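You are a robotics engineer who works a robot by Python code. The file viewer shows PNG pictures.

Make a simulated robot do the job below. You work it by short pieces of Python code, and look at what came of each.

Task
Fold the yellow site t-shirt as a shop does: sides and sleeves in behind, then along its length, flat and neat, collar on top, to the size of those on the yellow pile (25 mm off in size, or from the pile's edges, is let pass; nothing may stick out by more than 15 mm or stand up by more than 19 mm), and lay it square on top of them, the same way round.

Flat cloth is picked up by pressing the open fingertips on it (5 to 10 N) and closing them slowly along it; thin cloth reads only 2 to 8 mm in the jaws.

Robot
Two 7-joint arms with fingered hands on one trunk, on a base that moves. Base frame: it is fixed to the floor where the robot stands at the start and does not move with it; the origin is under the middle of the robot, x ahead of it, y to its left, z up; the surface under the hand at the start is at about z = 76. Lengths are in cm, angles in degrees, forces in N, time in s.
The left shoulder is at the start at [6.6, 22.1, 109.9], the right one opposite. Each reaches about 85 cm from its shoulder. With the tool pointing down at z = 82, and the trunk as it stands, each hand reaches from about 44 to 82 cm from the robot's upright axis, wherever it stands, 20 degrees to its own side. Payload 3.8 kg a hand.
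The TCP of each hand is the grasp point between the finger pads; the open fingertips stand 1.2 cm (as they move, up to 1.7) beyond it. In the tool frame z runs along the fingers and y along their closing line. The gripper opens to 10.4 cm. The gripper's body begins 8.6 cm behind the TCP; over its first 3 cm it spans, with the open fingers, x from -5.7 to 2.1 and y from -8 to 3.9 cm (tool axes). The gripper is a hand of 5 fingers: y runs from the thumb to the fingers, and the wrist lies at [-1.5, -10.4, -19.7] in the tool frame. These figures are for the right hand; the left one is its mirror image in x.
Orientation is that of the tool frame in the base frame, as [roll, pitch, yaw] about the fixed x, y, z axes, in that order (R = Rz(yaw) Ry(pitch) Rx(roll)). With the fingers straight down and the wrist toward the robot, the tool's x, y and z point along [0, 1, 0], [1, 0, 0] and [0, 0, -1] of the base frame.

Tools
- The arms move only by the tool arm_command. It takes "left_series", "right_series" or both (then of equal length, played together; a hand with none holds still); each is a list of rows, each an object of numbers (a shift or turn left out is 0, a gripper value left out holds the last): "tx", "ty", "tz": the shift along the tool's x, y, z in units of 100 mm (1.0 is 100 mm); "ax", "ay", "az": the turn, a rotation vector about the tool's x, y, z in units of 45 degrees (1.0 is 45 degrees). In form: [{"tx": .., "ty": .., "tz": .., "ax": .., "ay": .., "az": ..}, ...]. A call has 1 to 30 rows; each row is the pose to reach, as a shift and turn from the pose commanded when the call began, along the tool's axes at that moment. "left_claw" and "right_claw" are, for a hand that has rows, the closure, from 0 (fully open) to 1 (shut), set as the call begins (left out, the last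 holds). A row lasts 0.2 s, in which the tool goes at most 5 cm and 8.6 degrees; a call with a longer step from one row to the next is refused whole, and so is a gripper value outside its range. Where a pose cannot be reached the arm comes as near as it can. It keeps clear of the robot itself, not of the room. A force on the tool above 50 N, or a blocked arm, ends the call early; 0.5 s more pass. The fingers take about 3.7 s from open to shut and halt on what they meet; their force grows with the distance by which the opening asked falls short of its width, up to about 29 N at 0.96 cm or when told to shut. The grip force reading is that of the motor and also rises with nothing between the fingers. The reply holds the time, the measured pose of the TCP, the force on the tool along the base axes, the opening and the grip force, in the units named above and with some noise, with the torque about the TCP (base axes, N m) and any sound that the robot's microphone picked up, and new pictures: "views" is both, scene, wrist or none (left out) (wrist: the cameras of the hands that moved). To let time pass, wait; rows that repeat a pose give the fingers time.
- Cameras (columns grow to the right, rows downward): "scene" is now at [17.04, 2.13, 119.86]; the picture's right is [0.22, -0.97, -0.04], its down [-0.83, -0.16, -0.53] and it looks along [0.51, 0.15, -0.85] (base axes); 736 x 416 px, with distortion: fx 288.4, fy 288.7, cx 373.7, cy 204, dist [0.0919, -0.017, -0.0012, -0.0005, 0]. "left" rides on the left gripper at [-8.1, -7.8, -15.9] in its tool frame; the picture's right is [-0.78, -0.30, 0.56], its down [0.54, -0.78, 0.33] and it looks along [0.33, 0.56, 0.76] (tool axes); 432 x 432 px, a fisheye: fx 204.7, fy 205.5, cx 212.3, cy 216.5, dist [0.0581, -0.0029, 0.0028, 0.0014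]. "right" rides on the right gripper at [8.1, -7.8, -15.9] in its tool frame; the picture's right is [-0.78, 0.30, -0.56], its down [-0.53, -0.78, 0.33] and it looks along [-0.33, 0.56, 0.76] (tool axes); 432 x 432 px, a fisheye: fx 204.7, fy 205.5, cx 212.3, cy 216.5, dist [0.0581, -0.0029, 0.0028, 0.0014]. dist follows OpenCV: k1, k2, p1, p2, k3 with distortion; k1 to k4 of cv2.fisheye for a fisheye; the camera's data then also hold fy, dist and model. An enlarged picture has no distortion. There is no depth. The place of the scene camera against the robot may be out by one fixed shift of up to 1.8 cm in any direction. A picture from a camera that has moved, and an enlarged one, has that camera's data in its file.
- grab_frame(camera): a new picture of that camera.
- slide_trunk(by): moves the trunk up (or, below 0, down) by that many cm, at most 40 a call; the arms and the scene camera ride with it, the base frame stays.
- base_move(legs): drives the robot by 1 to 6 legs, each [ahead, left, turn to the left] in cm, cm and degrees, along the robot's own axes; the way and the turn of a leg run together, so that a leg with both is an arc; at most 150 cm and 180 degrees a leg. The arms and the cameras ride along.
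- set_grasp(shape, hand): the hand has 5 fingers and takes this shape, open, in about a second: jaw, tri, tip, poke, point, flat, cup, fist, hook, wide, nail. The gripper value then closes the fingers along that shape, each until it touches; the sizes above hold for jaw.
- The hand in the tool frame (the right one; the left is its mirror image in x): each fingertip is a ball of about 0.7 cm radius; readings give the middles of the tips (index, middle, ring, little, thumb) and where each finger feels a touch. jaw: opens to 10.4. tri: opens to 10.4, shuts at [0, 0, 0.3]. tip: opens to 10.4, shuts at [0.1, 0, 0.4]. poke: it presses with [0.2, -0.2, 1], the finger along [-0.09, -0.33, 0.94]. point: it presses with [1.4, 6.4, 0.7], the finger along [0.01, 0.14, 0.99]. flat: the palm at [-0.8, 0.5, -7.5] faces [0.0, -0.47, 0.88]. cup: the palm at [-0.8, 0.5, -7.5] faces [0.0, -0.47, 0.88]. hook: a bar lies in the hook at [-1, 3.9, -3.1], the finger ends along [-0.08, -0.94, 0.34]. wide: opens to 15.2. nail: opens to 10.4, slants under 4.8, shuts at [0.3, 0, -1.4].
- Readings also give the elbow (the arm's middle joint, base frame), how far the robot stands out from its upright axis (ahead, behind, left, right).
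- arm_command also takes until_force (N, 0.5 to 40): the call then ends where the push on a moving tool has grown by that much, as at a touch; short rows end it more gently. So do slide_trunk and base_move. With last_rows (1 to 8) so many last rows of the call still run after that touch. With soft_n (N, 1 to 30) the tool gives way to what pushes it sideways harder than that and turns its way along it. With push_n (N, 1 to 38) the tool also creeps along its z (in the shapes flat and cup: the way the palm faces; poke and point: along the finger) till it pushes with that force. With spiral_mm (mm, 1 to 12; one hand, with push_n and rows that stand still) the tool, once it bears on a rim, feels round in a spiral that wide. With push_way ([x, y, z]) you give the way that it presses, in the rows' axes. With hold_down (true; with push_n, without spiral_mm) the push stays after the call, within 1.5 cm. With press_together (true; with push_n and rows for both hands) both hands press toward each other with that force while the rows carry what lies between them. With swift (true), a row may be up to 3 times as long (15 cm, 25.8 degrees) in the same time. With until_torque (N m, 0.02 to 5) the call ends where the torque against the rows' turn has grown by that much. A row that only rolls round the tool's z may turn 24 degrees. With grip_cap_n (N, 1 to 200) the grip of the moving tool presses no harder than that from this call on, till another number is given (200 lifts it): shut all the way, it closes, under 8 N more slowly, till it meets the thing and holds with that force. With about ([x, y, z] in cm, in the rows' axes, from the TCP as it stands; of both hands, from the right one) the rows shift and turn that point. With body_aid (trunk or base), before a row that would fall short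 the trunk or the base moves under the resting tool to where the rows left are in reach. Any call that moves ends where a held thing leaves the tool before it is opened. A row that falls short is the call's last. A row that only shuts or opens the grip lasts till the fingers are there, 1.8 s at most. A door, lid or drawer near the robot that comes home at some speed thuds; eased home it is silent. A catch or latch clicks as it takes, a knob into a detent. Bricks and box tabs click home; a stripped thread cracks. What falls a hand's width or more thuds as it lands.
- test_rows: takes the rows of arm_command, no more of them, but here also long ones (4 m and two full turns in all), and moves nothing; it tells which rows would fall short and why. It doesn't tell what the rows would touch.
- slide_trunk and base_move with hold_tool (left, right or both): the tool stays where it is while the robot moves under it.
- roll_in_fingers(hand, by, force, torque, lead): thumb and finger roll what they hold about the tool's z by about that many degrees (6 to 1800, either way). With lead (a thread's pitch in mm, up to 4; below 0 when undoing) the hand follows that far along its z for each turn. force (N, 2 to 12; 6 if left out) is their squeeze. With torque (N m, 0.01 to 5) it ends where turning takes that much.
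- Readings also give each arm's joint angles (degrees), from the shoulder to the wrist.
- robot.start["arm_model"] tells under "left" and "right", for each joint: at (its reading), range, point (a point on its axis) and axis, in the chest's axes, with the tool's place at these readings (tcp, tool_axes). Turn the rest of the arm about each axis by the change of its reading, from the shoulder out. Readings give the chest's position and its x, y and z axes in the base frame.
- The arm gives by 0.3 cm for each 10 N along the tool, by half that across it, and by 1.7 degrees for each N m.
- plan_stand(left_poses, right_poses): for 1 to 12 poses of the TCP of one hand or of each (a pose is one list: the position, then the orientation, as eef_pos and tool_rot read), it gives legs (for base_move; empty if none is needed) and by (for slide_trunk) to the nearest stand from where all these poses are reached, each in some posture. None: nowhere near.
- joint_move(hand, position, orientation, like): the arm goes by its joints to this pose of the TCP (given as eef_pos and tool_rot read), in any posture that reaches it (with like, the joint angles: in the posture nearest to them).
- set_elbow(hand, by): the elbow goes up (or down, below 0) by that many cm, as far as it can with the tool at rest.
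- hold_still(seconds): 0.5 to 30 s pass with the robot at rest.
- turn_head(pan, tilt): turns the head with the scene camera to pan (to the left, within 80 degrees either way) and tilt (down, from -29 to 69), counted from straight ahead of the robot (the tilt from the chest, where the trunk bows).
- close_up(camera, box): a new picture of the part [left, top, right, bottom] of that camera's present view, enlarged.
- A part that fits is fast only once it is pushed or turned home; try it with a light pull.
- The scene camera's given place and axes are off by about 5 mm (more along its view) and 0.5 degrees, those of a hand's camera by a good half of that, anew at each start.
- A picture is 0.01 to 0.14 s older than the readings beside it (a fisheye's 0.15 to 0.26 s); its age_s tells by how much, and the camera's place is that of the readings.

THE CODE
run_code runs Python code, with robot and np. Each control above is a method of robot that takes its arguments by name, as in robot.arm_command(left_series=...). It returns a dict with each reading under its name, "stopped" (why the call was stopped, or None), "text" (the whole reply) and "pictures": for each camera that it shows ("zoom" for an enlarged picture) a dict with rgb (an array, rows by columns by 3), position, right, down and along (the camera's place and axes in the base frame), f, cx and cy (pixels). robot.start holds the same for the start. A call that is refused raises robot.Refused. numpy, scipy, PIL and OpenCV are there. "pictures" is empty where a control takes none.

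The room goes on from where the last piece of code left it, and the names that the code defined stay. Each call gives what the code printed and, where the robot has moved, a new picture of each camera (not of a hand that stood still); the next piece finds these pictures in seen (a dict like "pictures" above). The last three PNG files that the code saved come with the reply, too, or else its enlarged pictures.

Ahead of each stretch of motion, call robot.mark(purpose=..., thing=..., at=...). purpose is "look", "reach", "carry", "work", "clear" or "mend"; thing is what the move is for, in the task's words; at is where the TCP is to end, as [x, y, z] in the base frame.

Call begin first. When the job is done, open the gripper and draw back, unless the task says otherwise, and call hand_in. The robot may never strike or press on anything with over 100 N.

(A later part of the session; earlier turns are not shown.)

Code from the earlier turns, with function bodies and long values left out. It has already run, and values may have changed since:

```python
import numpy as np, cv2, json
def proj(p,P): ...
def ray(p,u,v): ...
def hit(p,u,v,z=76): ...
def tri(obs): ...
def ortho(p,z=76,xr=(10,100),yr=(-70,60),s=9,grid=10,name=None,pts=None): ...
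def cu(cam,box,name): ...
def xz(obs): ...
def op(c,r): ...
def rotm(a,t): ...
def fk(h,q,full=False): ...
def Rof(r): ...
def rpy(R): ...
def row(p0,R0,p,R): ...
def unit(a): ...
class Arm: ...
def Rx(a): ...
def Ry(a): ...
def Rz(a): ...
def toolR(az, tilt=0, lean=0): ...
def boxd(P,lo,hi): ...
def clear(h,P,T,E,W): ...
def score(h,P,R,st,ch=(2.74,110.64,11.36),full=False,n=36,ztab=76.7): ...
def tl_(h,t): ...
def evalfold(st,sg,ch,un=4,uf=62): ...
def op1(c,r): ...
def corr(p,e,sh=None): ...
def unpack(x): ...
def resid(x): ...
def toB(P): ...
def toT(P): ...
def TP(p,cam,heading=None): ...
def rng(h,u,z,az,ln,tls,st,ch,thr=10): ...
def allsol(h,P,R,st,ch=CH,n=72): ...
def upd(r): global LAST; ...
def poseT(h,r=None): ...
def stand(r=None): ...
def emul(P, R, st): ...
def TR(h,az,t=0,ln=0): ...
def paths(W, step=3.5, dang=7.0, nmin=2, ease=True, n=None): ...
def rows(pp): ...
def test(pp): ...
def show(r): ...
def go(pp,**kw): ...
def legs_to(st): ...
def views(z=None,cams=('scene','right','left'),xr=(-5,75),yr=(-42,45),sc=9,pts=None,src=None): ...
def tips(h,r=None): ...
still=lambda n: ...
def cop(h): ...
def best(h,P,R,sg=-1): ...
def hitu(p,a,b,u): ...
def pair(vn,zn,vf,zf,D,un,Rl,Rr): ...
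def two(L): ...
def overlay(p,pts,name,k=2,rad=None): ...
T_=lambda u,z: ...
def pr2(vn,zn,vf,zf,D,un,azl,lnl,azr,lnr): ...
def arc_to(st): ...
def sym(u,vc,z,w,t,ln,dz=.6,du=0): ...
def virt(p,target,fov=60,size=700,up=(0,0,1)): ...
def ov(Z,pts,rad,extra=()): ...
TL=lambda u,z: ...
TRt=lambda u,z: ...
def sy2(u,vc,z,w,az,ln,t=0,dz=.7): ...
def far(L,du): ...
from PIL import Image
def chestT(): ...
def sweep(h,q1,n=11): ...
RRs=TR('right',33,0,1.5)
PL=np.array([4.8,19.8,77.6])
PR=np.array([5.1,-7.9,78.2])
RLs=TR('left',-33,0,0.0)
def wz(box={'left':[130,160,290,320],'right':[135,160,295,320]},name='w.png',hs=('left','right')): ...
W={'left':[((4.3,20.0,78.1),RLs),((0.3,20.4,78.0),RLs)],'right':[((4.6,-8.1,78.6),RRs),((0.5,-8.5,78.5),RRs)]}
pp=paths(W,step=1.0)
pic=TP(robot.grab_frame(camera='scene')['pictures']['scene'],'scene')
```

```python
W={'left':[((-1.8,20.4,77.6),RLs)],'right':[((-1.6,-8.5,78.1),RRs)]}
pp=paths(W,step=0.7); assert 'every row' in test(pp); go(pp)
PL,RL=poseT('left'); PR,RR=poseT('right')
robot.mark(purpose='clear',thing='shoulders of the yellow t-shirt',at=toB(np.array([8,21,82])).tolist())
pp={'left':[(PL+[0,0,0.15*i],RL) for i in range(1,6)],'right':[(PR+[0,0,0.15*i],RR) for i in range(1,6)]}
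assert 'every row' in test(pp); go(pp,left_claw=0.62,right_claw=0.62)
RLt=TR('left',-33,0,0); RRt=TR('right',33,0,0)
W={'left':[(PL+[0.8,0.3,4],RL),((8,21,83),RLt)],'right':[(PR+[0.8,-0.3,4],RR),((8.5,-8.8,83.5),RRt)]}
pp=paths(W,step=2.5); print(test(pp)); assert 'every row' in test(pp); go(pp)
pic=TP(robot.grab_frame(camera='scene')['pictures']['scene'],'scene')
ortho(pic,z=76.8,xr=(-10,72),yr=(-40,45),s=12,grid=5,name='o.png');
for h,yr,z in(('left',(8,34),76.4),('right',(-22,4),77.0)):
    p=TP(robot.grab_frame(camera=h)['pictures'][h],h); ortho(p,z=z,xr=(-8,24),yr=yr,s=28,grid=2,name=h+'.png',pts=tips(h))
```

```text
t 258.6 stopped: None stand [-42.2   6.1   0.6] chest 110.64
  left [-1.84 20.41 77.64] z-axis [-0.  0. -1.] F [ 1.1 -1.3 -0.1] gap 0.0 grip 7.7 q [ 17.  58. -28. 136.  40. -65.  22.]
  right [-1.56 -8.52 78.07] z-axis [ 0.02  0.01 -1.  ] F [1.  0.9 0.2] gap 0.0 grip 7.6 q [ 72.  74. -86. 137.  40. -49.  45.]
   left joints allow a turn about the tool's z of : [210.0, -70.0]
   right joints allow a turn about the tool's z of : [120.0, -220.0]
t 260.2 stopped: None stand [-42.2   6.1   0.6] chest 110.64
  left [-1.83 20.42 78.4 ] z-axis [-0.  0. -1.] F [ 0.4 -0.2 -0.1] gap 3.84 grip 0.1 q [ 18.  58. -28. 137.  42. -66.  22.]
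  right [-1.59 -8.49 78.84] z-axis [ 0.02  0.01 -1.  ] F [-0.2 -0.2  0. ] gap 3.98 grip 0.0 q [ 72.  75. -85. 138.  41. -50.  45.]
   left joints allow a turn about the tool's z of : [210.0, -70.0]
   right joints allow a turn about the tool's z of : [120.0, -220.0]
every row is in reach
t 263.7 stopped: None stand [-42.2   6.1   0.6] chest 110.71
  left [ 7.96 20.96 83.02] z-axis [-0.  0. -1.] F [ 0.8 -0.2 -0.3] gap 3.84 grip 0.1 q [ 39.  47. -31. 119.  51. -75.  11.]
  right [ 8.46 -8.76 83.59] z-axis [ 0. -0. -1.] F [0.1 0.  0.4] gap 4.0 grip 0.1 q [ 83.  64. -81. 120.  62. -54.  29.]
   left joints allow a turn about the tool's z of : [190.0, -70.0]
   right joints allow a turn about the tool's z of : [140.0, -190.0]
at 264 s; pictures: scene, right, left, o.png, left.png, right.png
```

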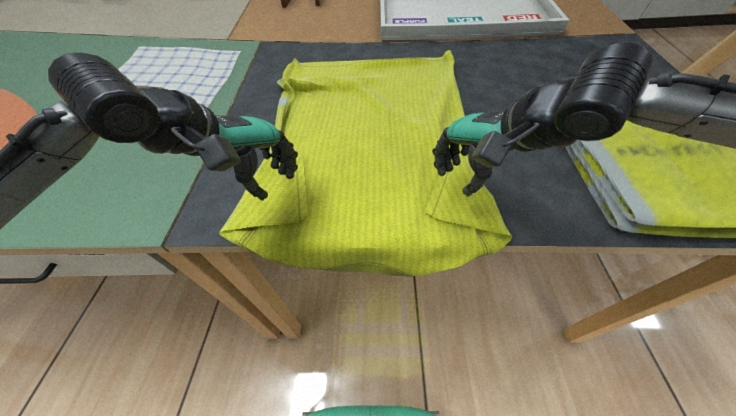

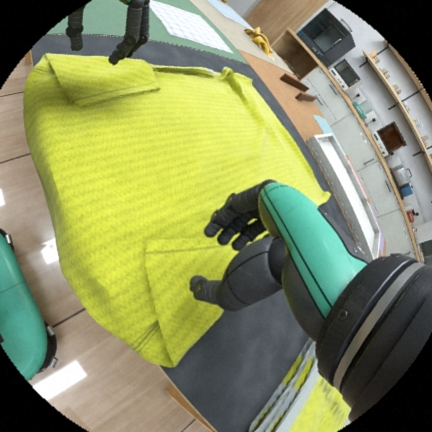

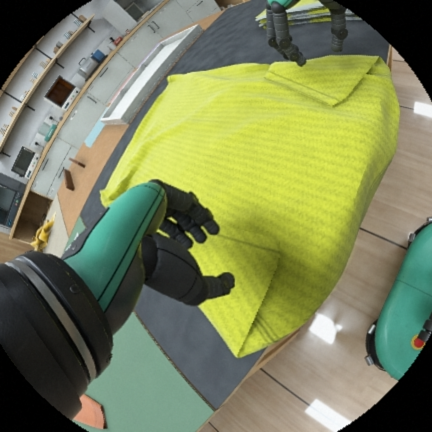

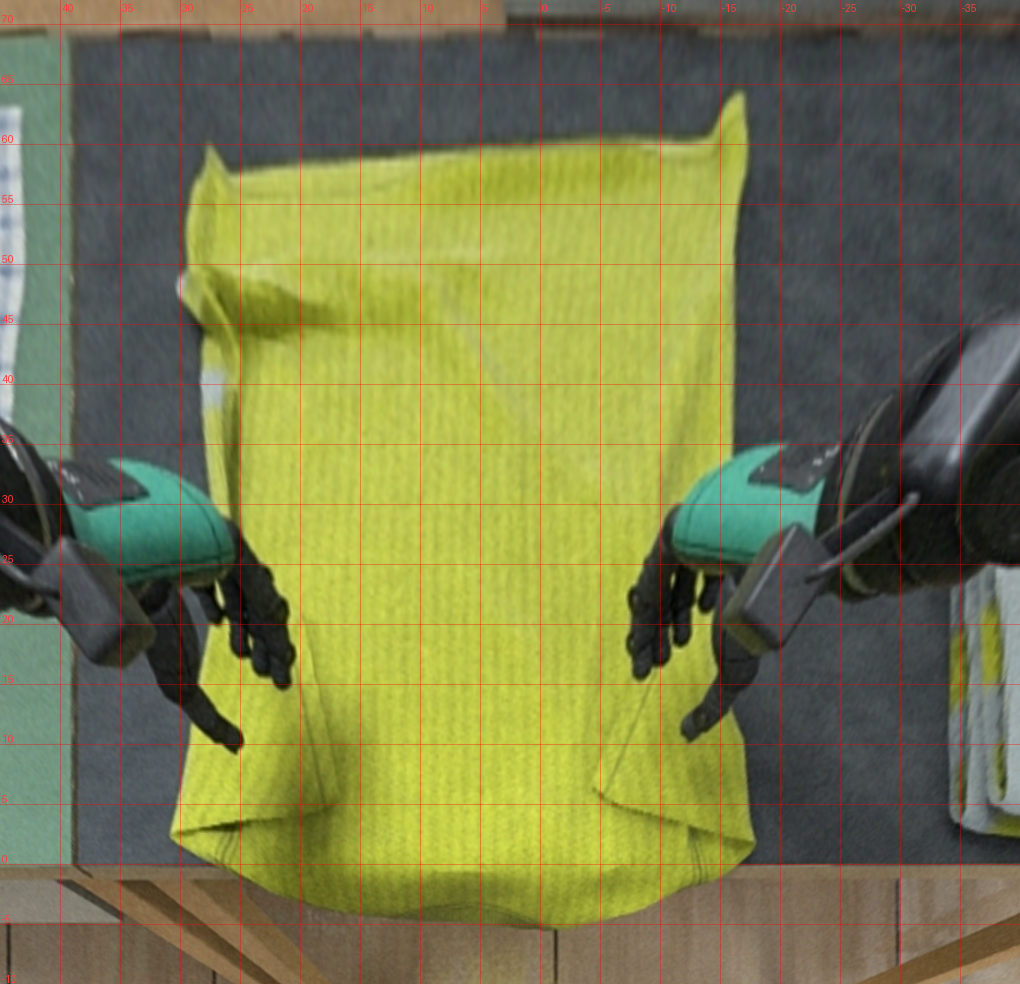

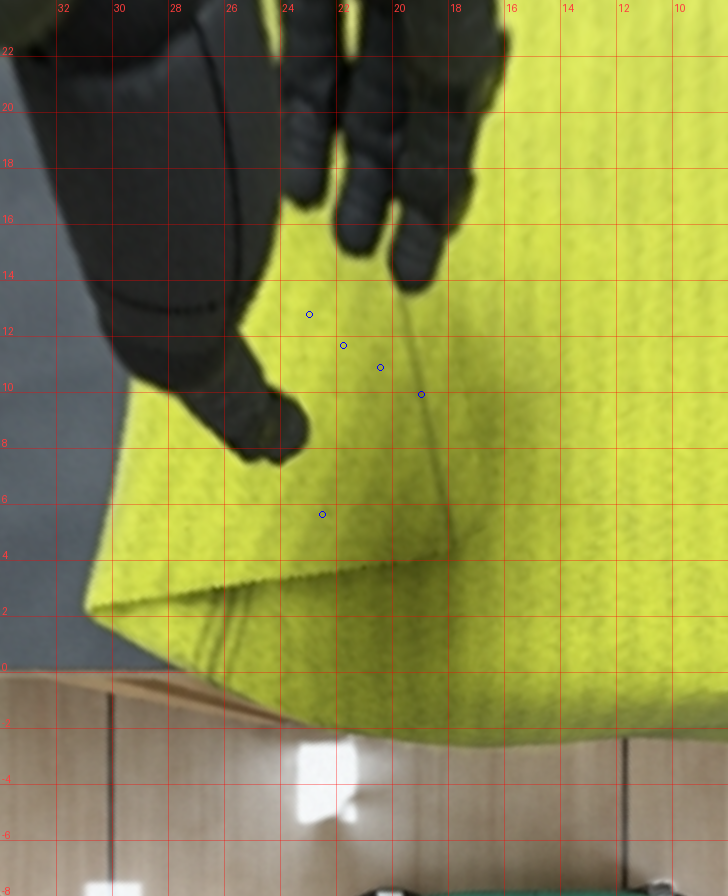

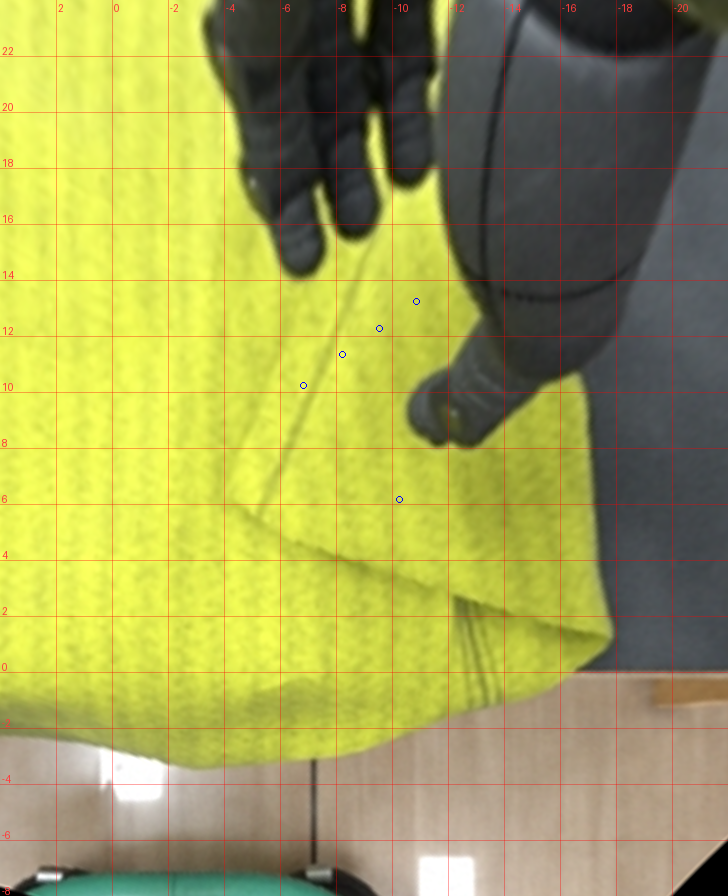

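```python
RLt=TR('left',-33,0,-1.0); RRt=TR('right',33,0,0.3)
PL=np.array([7.3,20.8,77.9]); PR=np.array([7.3,-8.6,78.6])
robot.mark(purpose='reach',thing='sleeves of the yellow t-shirt',at=toB(PL).tolist())
pp=paths({'left':[(PL,RLt)],'right':[(PR,RRt)]},step=1.6); assert 'every row' in test(pp); go(pp,left_claw=0.6,right_claw=0.6)
r=go({'left':[(PL,RLt)]*7,'right':[(PR,RRt)]*7},push_n=4); print(cop('left'),cop('right'))
```

```text
t 265.3 stopped: None stand [-42.2   6.1   0.6] chest 110.71
  left [ 7.41 20.86 77.86] z-axis [-0.01  0.01 -1.  ] F [ 0.5 -0.3  0. ] gap 4.03 grip 0.1 q [ 34.  47. -33. 117.  46. -69.  10.]
  right [ 7.34 -8.72 78.55] z-axis [ 0. -0. -1.] F [-0.2 -0.1  0.2] gap 4.18 grip 0.1 q [ 77.  63. -83. 119.  54. -49.  32.]
   left joints allow a turn about the tool's z of : [190.0, -80.0]
   right joints allow a turn about the tool's z of : [140.0, -190.0]
t 267.2 stopped: None stand [-42.2   6.1   0.6] chest 110.71
  left [ 7.32 20.77 77.3 ] z-axis [-0.01  0.01 -1.  ] F [0.5 0.6 3.5] gap 4.2 grip 0.1 q [ 34.  46. -34. 117.  46. -69.  11.]
  right [ 7.25 -8.56 77.85] z-axis [ 0.    0.01 -1.  ] F [ 0.1 -0.8  2.9] gap 4.2 grip 0.0 q [ 76.  63. -83. 119.  53. -48.  33.]
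   left_mean force : [0.89, 0.05, 1.97]
   right_mean force : [0.04, -0.45, 1.53]
   left joints allow a turn about the tool's z of : [190.0, -80.0]
   right joints allow a turn about the tool's z of : [140.0, -190.0]
[-0.4 -1.2] [-0.1  1. ]
at 267 s; pictures: scene, right, left
```

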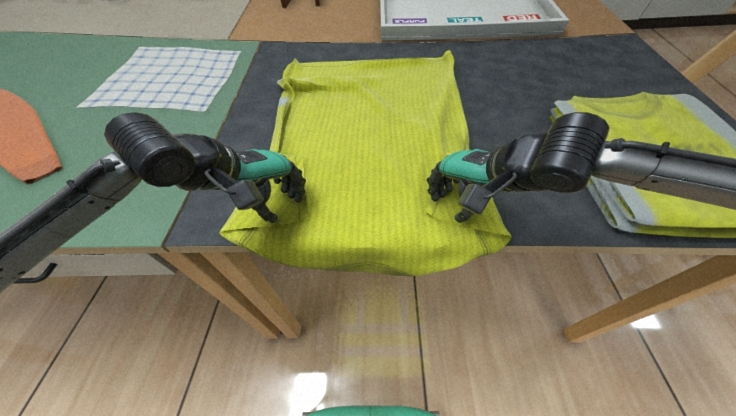

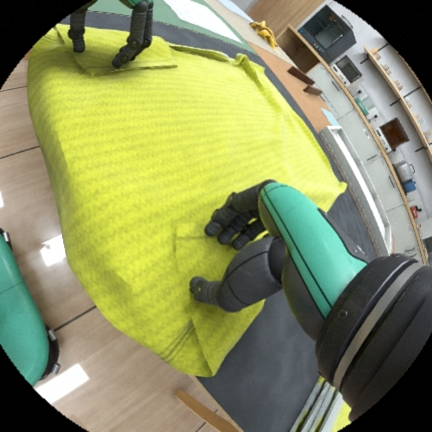

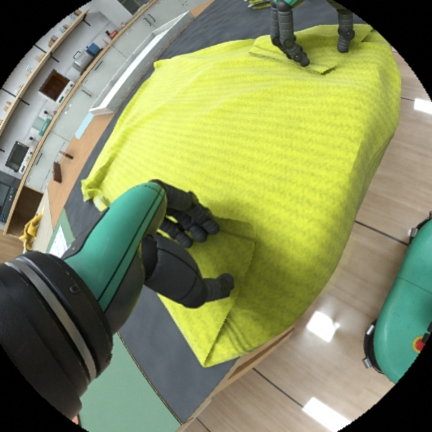

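```python
PL[2]=77.3; PR[2]=77.85
r=go({'left':[(PL,RLt)]*14,'right':[(PR,RRt)]*14},push_n=4,left_claw=1,right_claw=1,grip_cap_n=5); print(cop('left'),cop('right'))
wz(name='w0.png')
robot.mark(purpose='mend',thing='sleeves of the yellow t-shirt, spread out',at=toB(np.array([10,40,79])).tolist())
pp=paths({'left':[(PL+[0.2,0.6,3.5],RLt)],'right':[(PR+[0.2,-0.6,3.5],RRt)]},step=1.2); assert 'every row' in test(pp); go(pp)
wz(box={'left':[110,150,320,360],'right':[110,150,320,360]})
```

```text
t 270.4 stopped: None stand [-42.2   6.1   0.6] chest 110.71
  left [ 7.29 20.82 77.33] z-axis [-0.01  0.01 -1.  ] F [ 1.1 -0.5  4. ] gap 0.0 grip 5.4 q [ 34.  46. -34. 117.  46. -68.  10.]
  right [ 7.36 -8.53 77.89] z-axis [ 0.01  0.   -1.  ] F [ 0.6 -0.8  4.5] gap 0.0 grip 4.9 q [ 76.  63. -83. 119.  52. -48.  32.]
   left_mean force : [1.37, -0.95, 4.12]
   right_mean force : [0.64, -0.1, 4.07]
   left joints allow a turn about the tool's z of : [190.0, -80.0]
   right joints allow a turn about the tool's z of : [140.0, -190.0]
[-2.6  2.2] [-0.1  0.7]
t 272.1 stopped: None stand [-42.2   6.1   0.6] chest 110.71
  left [ 7.48 21.41 80.63] z-axis [-0.02  0.01 -1.  ] F [ 1.  -0.4 -0.4] gap 0.0 grip 4.8 q [ 36.  48. -31. 119.  50. -72.  10.]
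  right [ 7.48 -9.27 81.17] z-axis [ 0.01  0.   -1.  ] F [ 0.  -0.2  0. ] gap 0.0 grip 5.3 q [ 78.  65. -81. 121.  58. -51.  30.]
   left joints allow a turn about the tool's z of : [190.0, -70.0]
   right joints allow a turn about the tool's z of : [140.0, -190.0]
at 272 s; pictures: scene, right, left, w0.png, w.png
```

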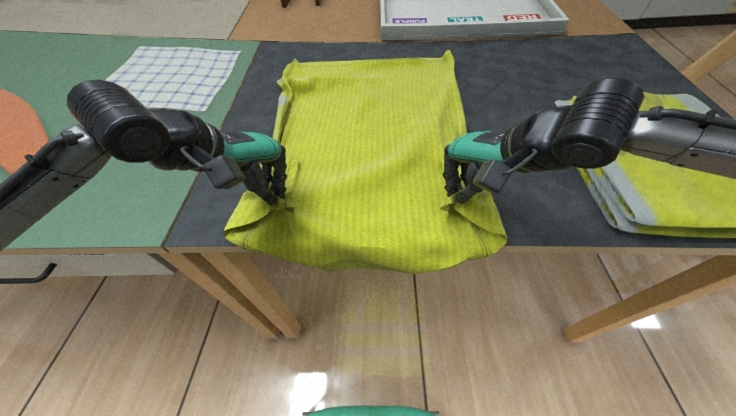

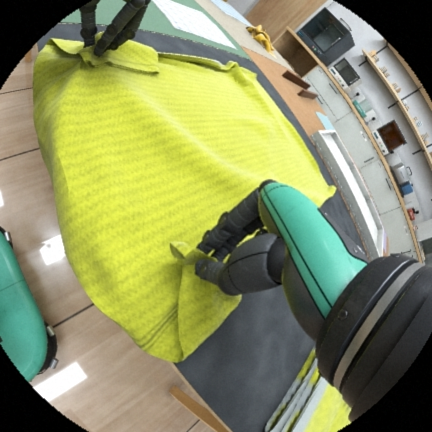

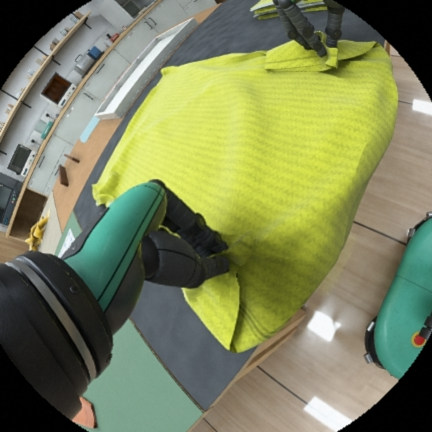

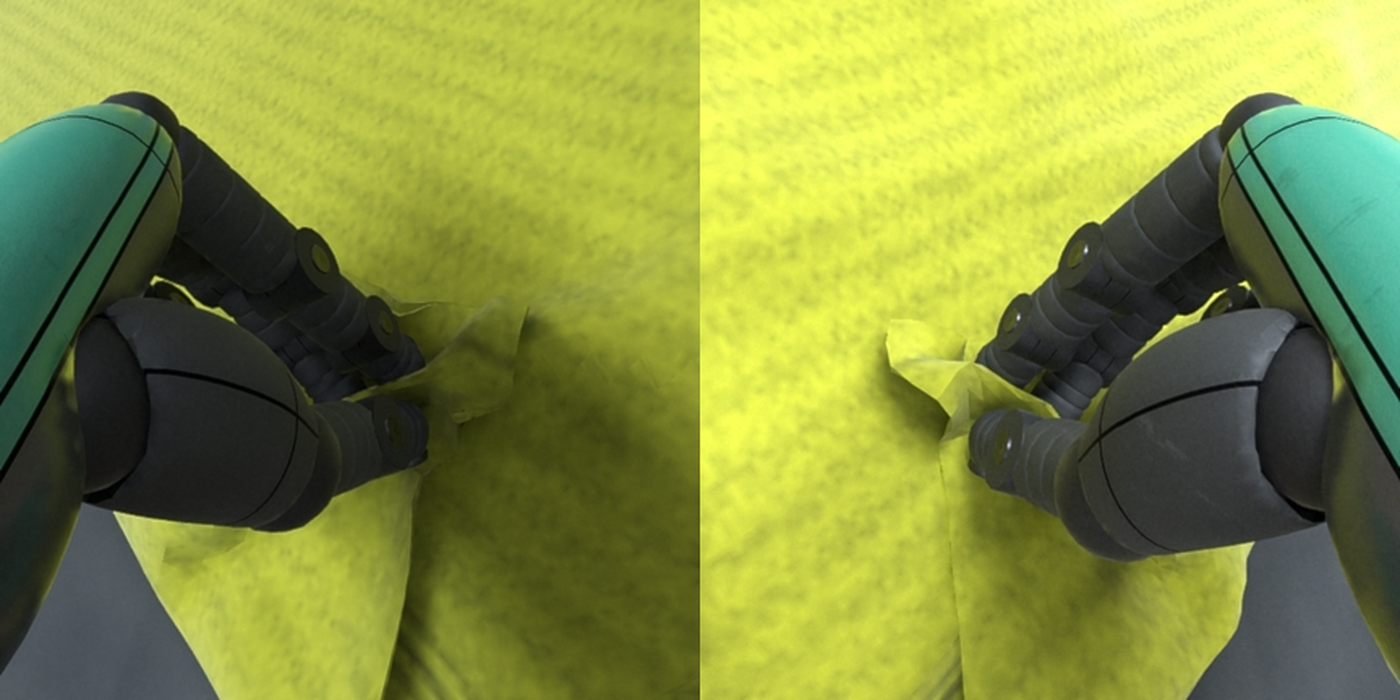

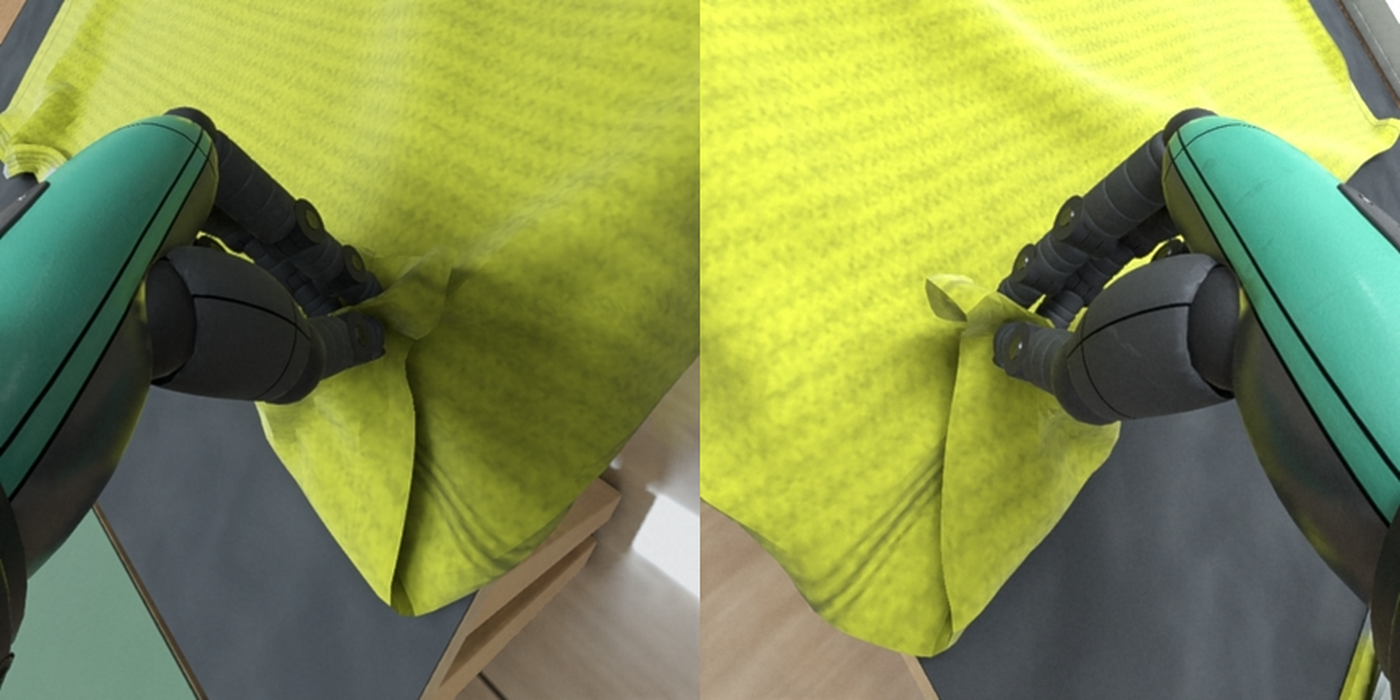

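```python
PL,RL=poseT('left'); PR,RR=poseT('right')
pp={'left':[(PL+[0,0.45*i,0.12*i],RL) for i in range(1,8)],'right':[(PR+[0,-0.45*i,0.12*i],RR) for i in range(1,8)]}; assert 'every row' in test(pp)
r=go(pp,grip_cap_n=2.5,until_force=4)
wz(box={'left':[110,150,320,360],'right':[110,150,320,360]})
```

```text
t 274.3 stopped: None stand [-42.2   6.1   0.6] chest 110.71
  left [ 7.45 24.51 81.41] z-axis [-0.02  0.01 -1.  ] F [ 0.9 -1.2 -0.2] gap 0.0 grip 2.7 q [ 34.  52. -27. 119.  55. -71.   8.]
  right [  7.47 -12.39  81.96] z-axis [ 0.01  0.   -1.  ] F [-0.2  0.1  0.2] gap 0.0 grip 2.3 q [ 78.  70. -80. 121.  63. -49.  24.]
   left joints allow a turn about the tool's z of : [190.0, -140.0]
   right joints allow a turn about the tool's z of : [140.0, -190.0]
at 275 s; pictures: scene, right, left, w.png
```

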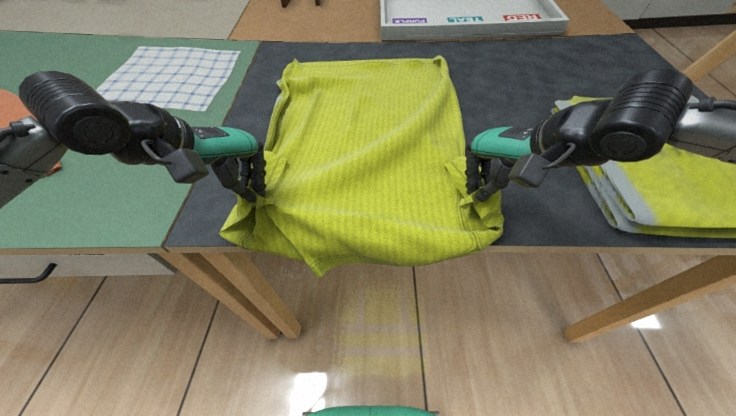

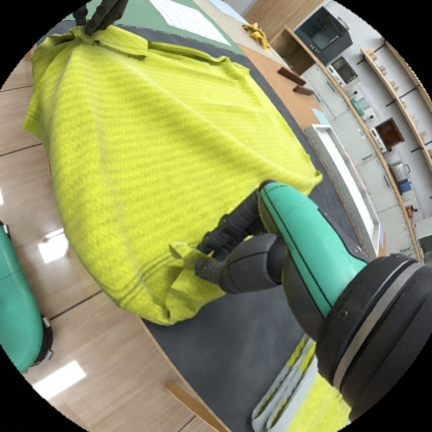

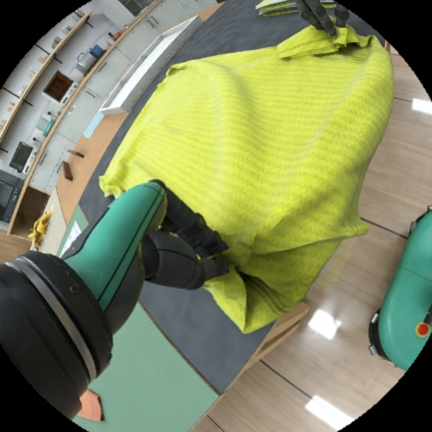

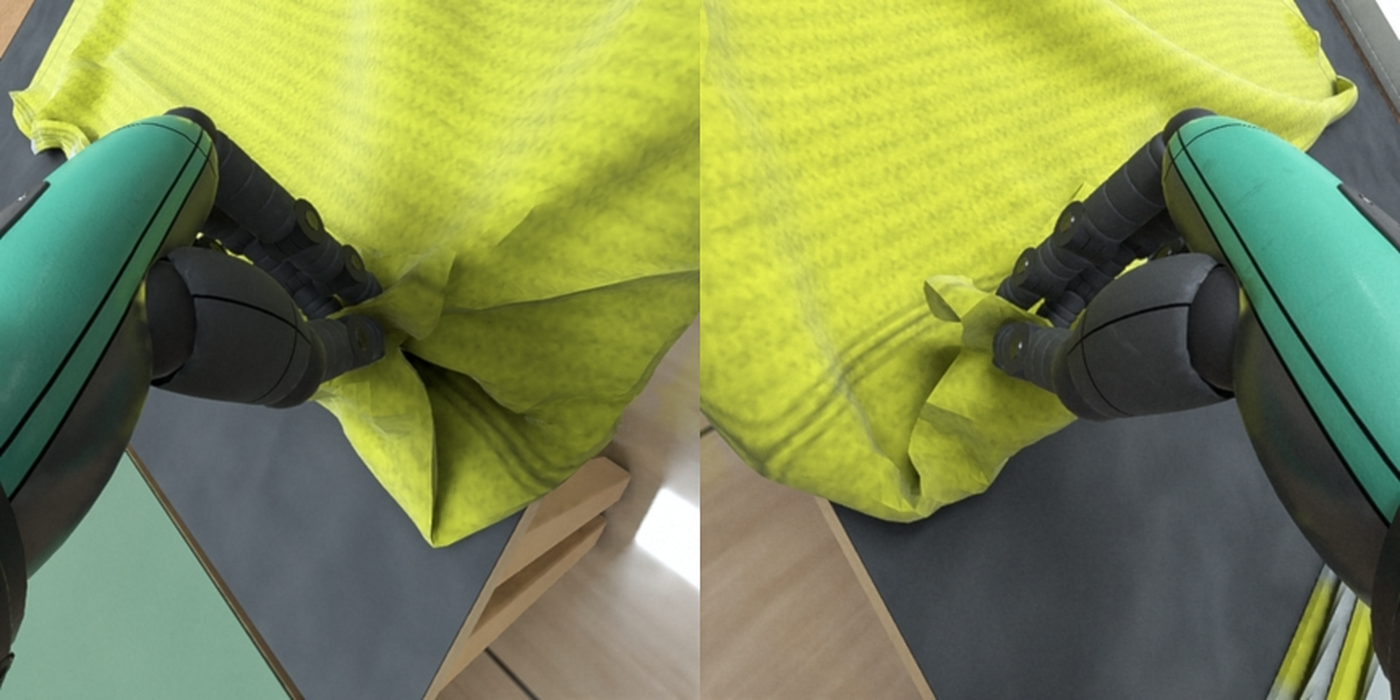

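```python
RRt2=TR('right',33,0,0)
pp=paths({'right':[((8.5,-17,83.5),RRt2),((9.6,-23,82),RRt2),((10.2,-27.8,80.8),RRt2)]},step=1.3); print(len(pp['right'])); assert 'every row' in test(pp)
r=go(pp,grip_cap_n=8,until_force=5)
wz(box={'left':[110,150,320,360],'right':[110,150,320,360]})
```

```text
15
t 281.6 stopped: None stand [-42.2   6.1   0.6] chest 110.71
  left [ 7.45 24.51 81.41] z-axis [-0.02  0.01 -1.  ] F [ 0.5 -0.6 -0.2] gap 0.0 grip 2.2 q [ 34.  52. -27. 119.  55. -71.   8.]
  right [ 10.17 -27.76  80.8 ] z-axis [-0.  0. -1.] F [0.2 0.5 0.2] gap 0.0 grip 7.8 q [ 74.  81. -76. 104.  92. -42. -14.]
   right joints allow a turn about the tool's z of : [170.0, -160.0]
at 282 s; pictures: scene, right, w.png
```

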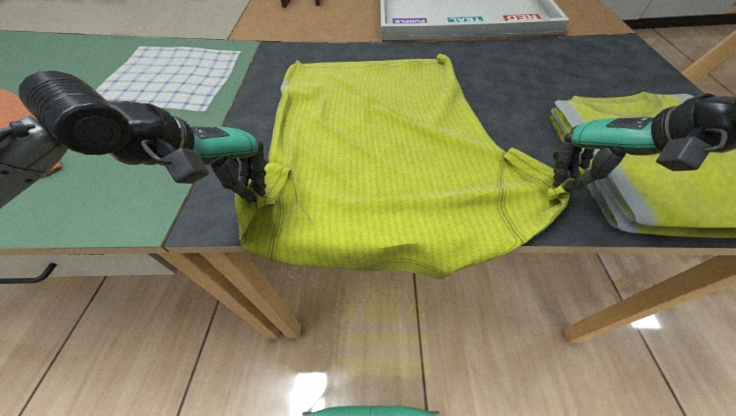

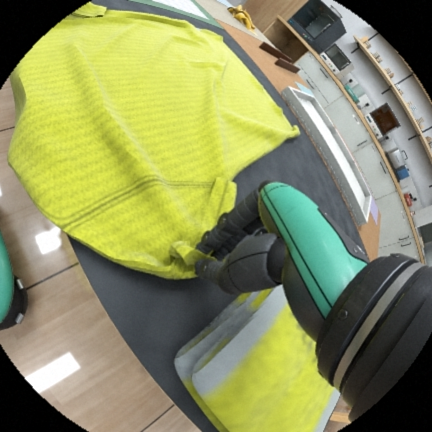

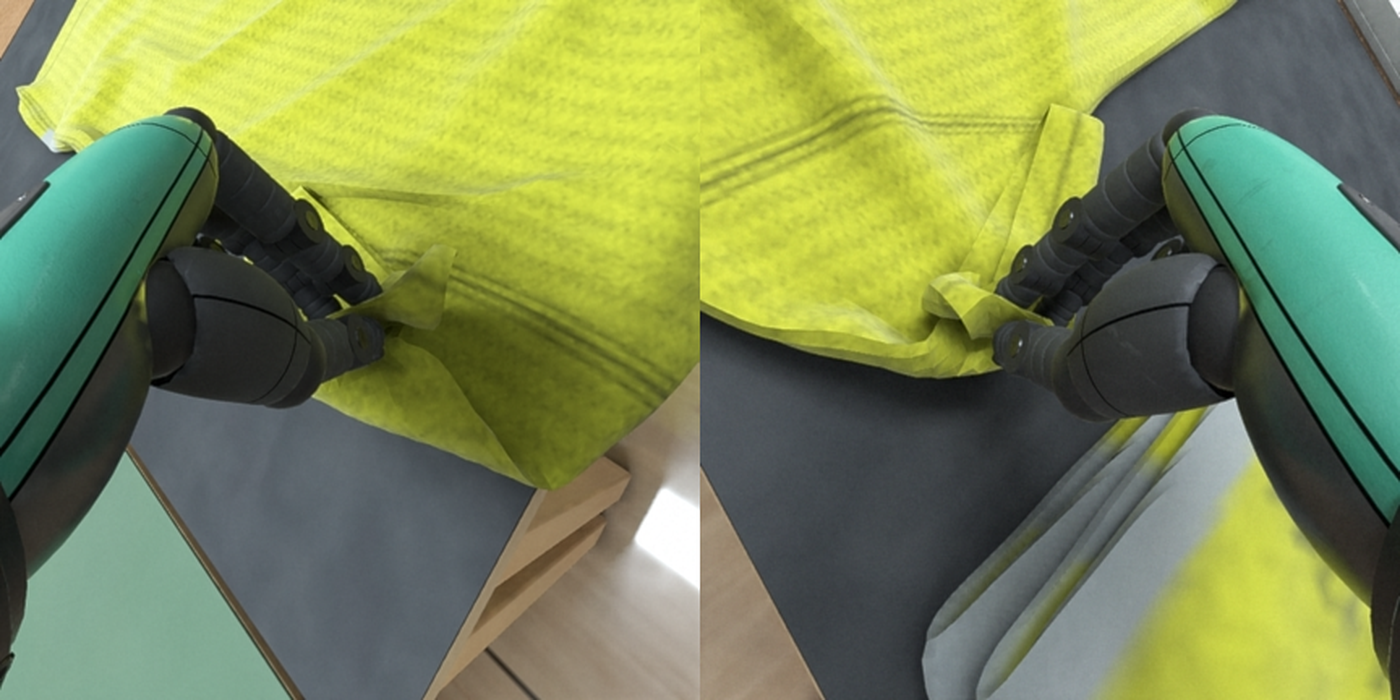

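```python
RLt2=TR('left',-33,0,0)
pp=paths({'left':[((8.8,29,82),RLt2),((10.3,34.5,80.3),RLt2)]},step=1.6); assert 'every row' in test(pp)
r=go(pp,grip_cap_n=8)
def look(xr=(-10,72),yr=(-40,45),z=76.8,s=12,name='o.png',pts=None):
    global pic
    pic=TP(robot.grab_frame(camera='scene')['pictures']['scene'],'scene'); ortho(pic,z=z,xr=xr,yr=yr,s=s,grid=5,name=name,pts=pts)
look()
```

```text
t 283.8 stopped: None stand [-42.2   6.1   0.6] chest 110.71
  left [10.26 34.52 80.28] z-axis [-0. -0. -1.] F [ 0.5 -2.3 -0.4] gap 0.0 grip 7.7 q [ 29.  60. -19. 107.  68. -63.  -9.]
  right [ 10.16 -27.74  80.79] z-axis [-0.  0. -1.] F [0.1 1.1 0.1] gap 0.0 grip 8.2 q [ 74.  81. -76. 104.  92. -42. -14.]
   left joints allow a turn about the tool's z of : [160.0, -100.0]
at 284 s; pictures: scene, left, o.png
```

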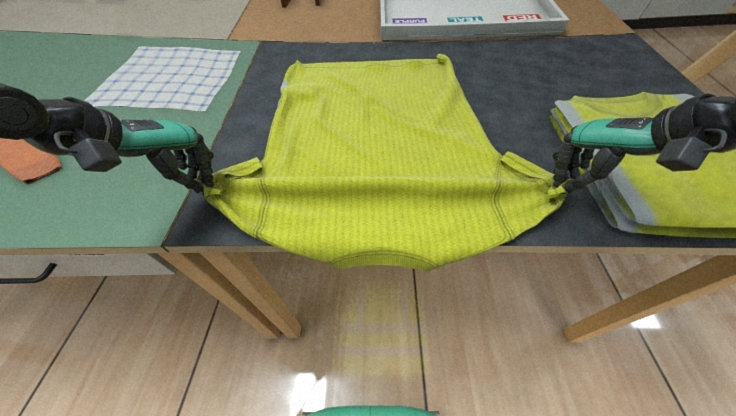

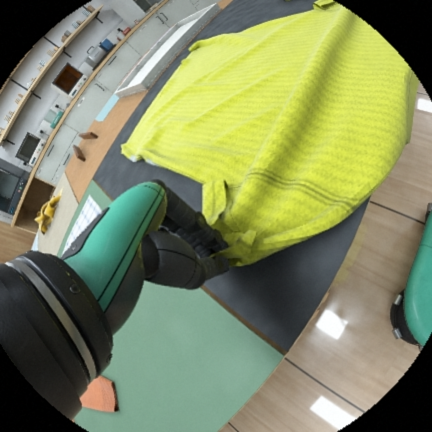

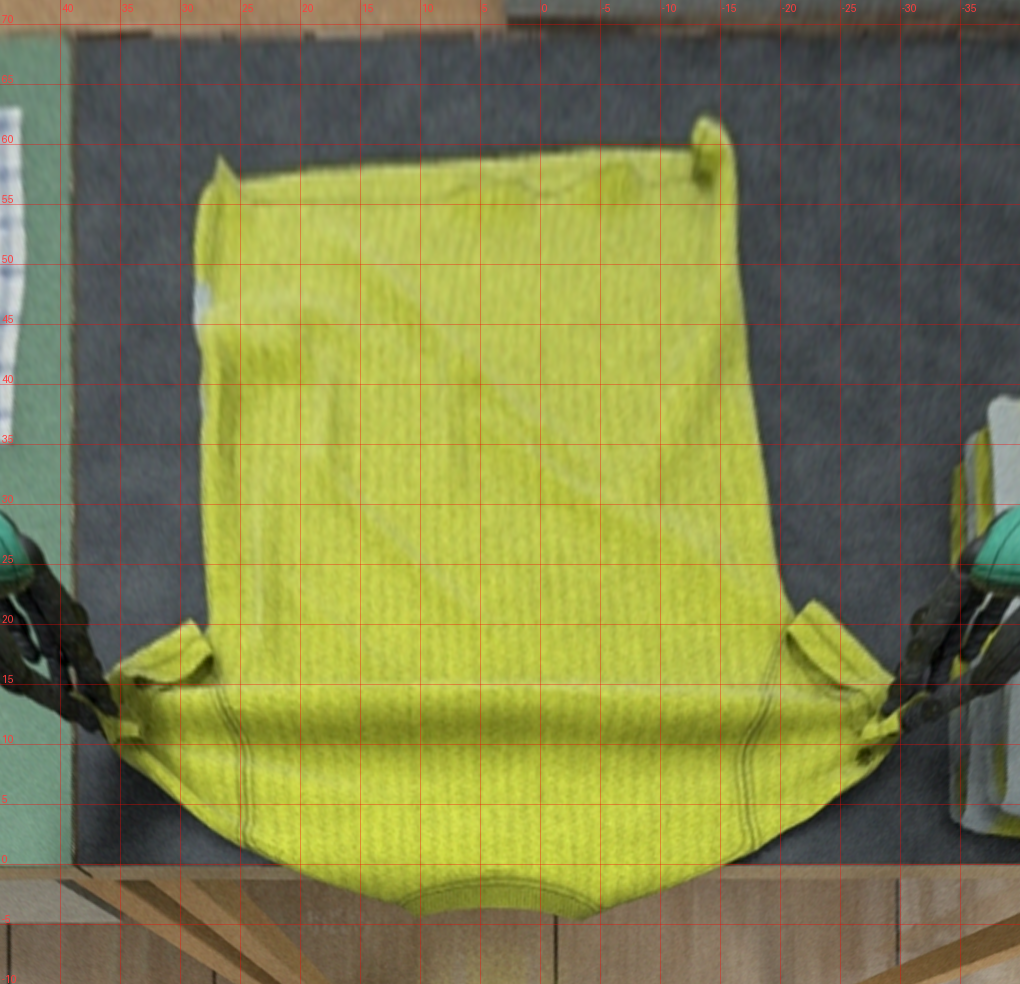

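```python
pp=paths({'left':[((9.5,34.7,77.7),RLt2)],'right':[((9.4,-27.7,78.3),RRt2)]},step=0.7); assert 'every row' in test(pp)
r=go(pp)
look()
cu('scene',[190,40,590,290],'b.png');
```

```text
t 286.0 stopped: None stand [-42.2   6.1   0.6] chest 110.71
  left [ 9.51 34.74 77.74] z-axis [ 0. -0. -1.] F [ 1.  -1.9  1.2] gap 0.0 grip 7.8 q [ 25.  60. -19. 107.  68. -59. -11.]
  right [  9.43 -27.72  78.36] z-axis [ 0.  0. -1.] F [0.7 0.8 1.5] gap 0.0 grip 8.2 q [ 72.  81. -77. 104.  90. -39. -14.]
   left joints allow a turn about the tool's z of : [160.0, -100.0]
   right joints allow a turn about the tool's z of : [170.0, -160.0]
at 286 s; pictures: scene, right, left, o.png, b.png
```

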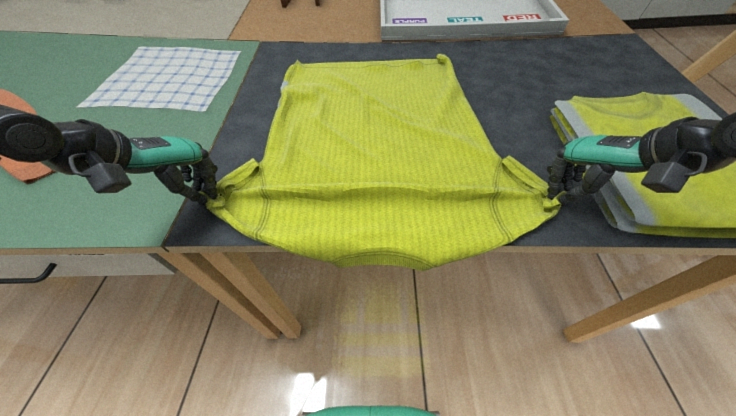

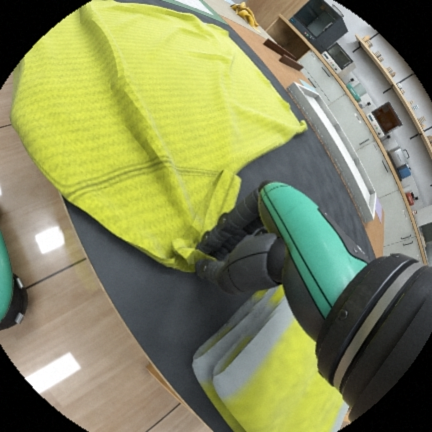

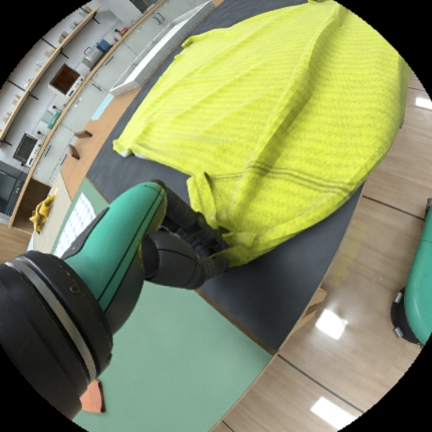

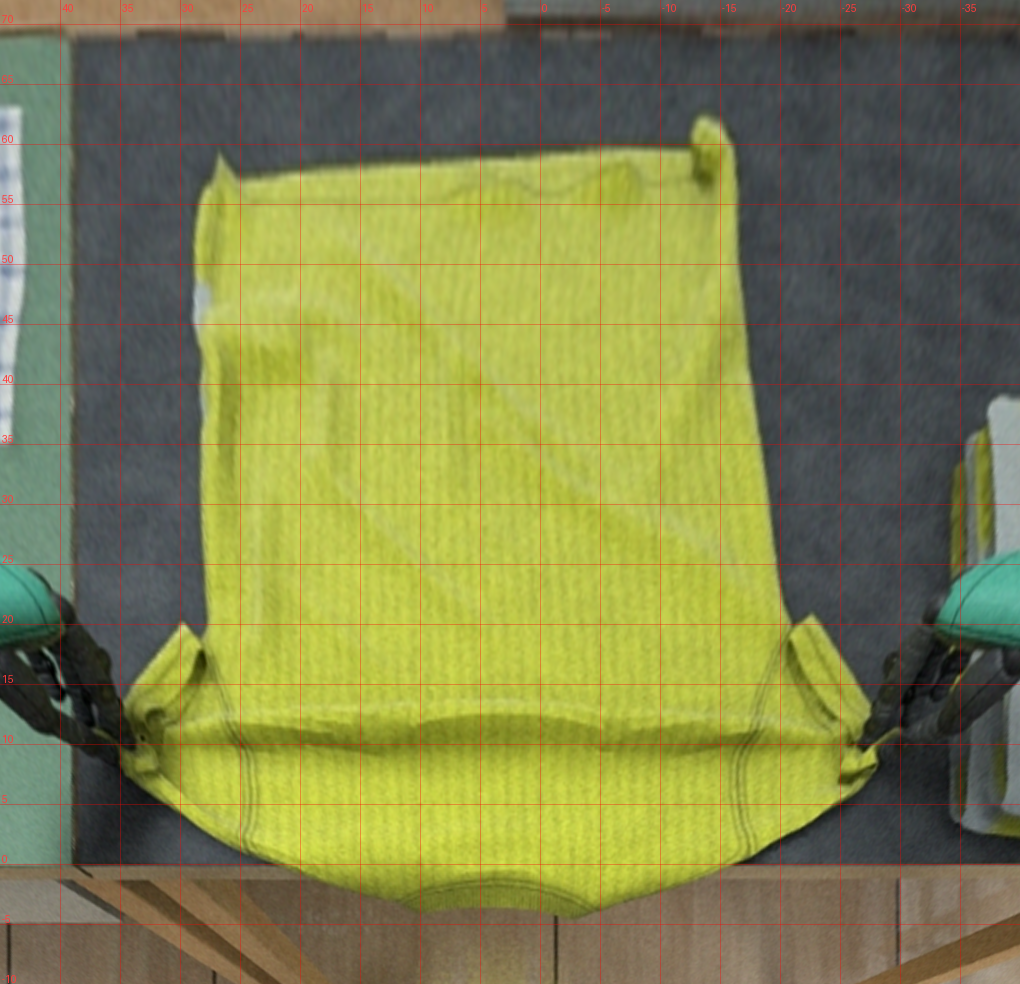

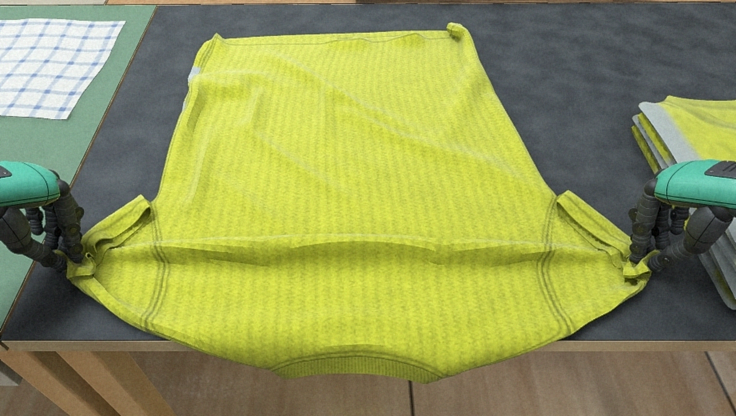

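```python
robot.mark(purpose='work',thing='sleeves and sides of the yellow t-shirt, folded in',at=toB(np.array([9.5,8,79])).tolist())
pp=paths({'left':[((8.7,33.0,78.2),RLt2)],'right':[((8.6,-26.0,78.8),RRt2)]},step=0.8); assert 'every row' in test(pp)
r=go(pp)
cu('scene',[190,40,590,290],'b.png');
```

```text
t 287.5 stopped: None stand [-42.2   6.1   0.6] chest 110.71
  left [ 8.64 32.94 78.22] z-axis [-0. -0. -1.] F [ 0.9 -0.4 -0.1] gap 0.0 grip 7.7 q [ 25.  60. -19. 110.  66. -60.  -7.]
  right [  8.6  -26.04  78.78] z-axis [-0.  0. -1.] F [ 0.1 -0.1  0.1] gap 0.0 grip 8.1 q [ 72.  82. -77. 108.  86. -39.  -9.]
   left joints allow a turn about the tool's z of : [170.0, -100.0]
   right joints allow a turn about the tool's z of : [170.0, -160.0]
at 287 s; pictures: scene, right, left, b.png
```

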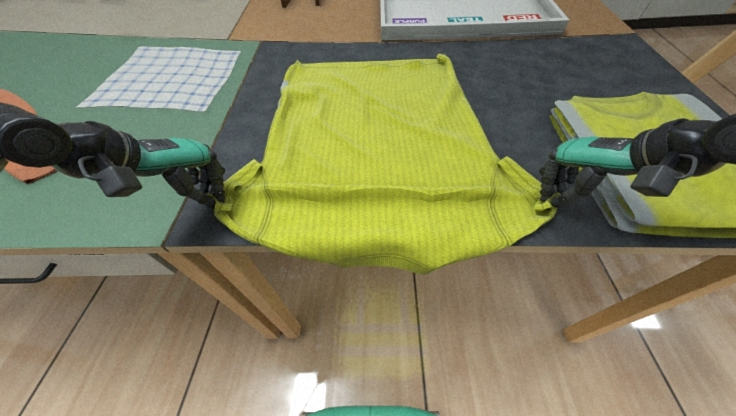

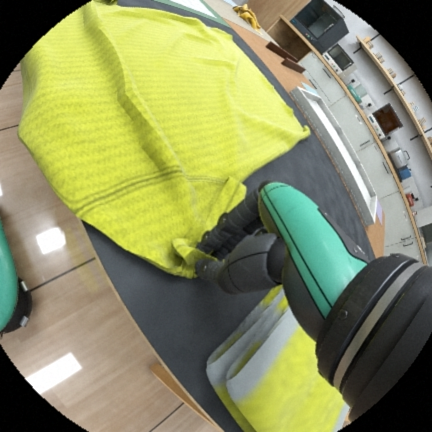

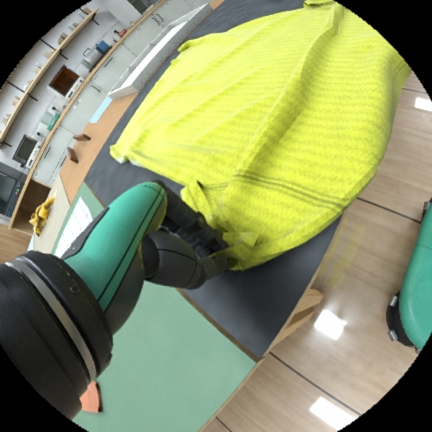

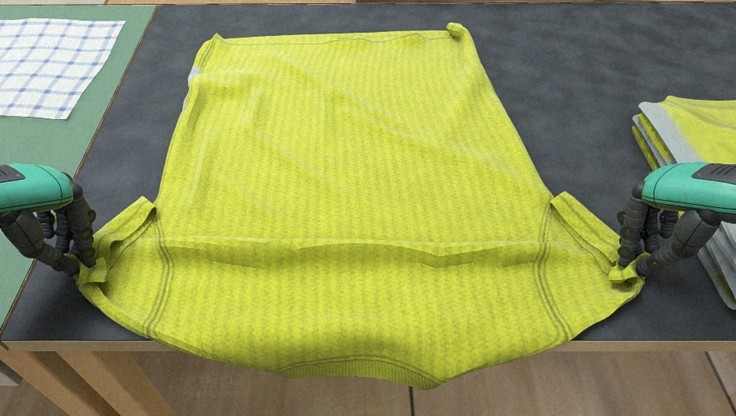

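```python
W={'right':[((9.0,-25.2,82),RRt2),((9.5,-21.8,88),RRt2),((10,-16,92),RRt2),((10.3,-10,92.8),RRt2),((10.4,-3,90.5),RRt2),((10.4,2.5,86),RRt2)]}
pp=paths(W,step=2.2); print(len(pp['right'])); assert 'every row' in test(pp)
r=go(pp)
look()
cu('scene',[190,40,590,290],'b.png');
```

```text
20
t 292.0 stopped: None stand [-42.2   6.1   0.6] chest 110.69
  left [ 8.69 32.97 78.21] z-axis [-0. -0. -1.] F [ 0.6 -0.4  0. ] gap 0.0 grip 7.9 q [ 25.  60. -19. 110.  66. -60.  -7.]
  right [10.42  2.57 85.81] z-axis [-0.01 -0.   -1.  ] F [ 0.1 -0.2  0.6] gap 0.0 grip 8.0 q [ 87.  42. -81. 111.  57. -63.  40.]
   right joints allow a turn about the tool's z of : [150.0, -180.0]
at 292 s; pictures: scene, right, o.png, b.png
```

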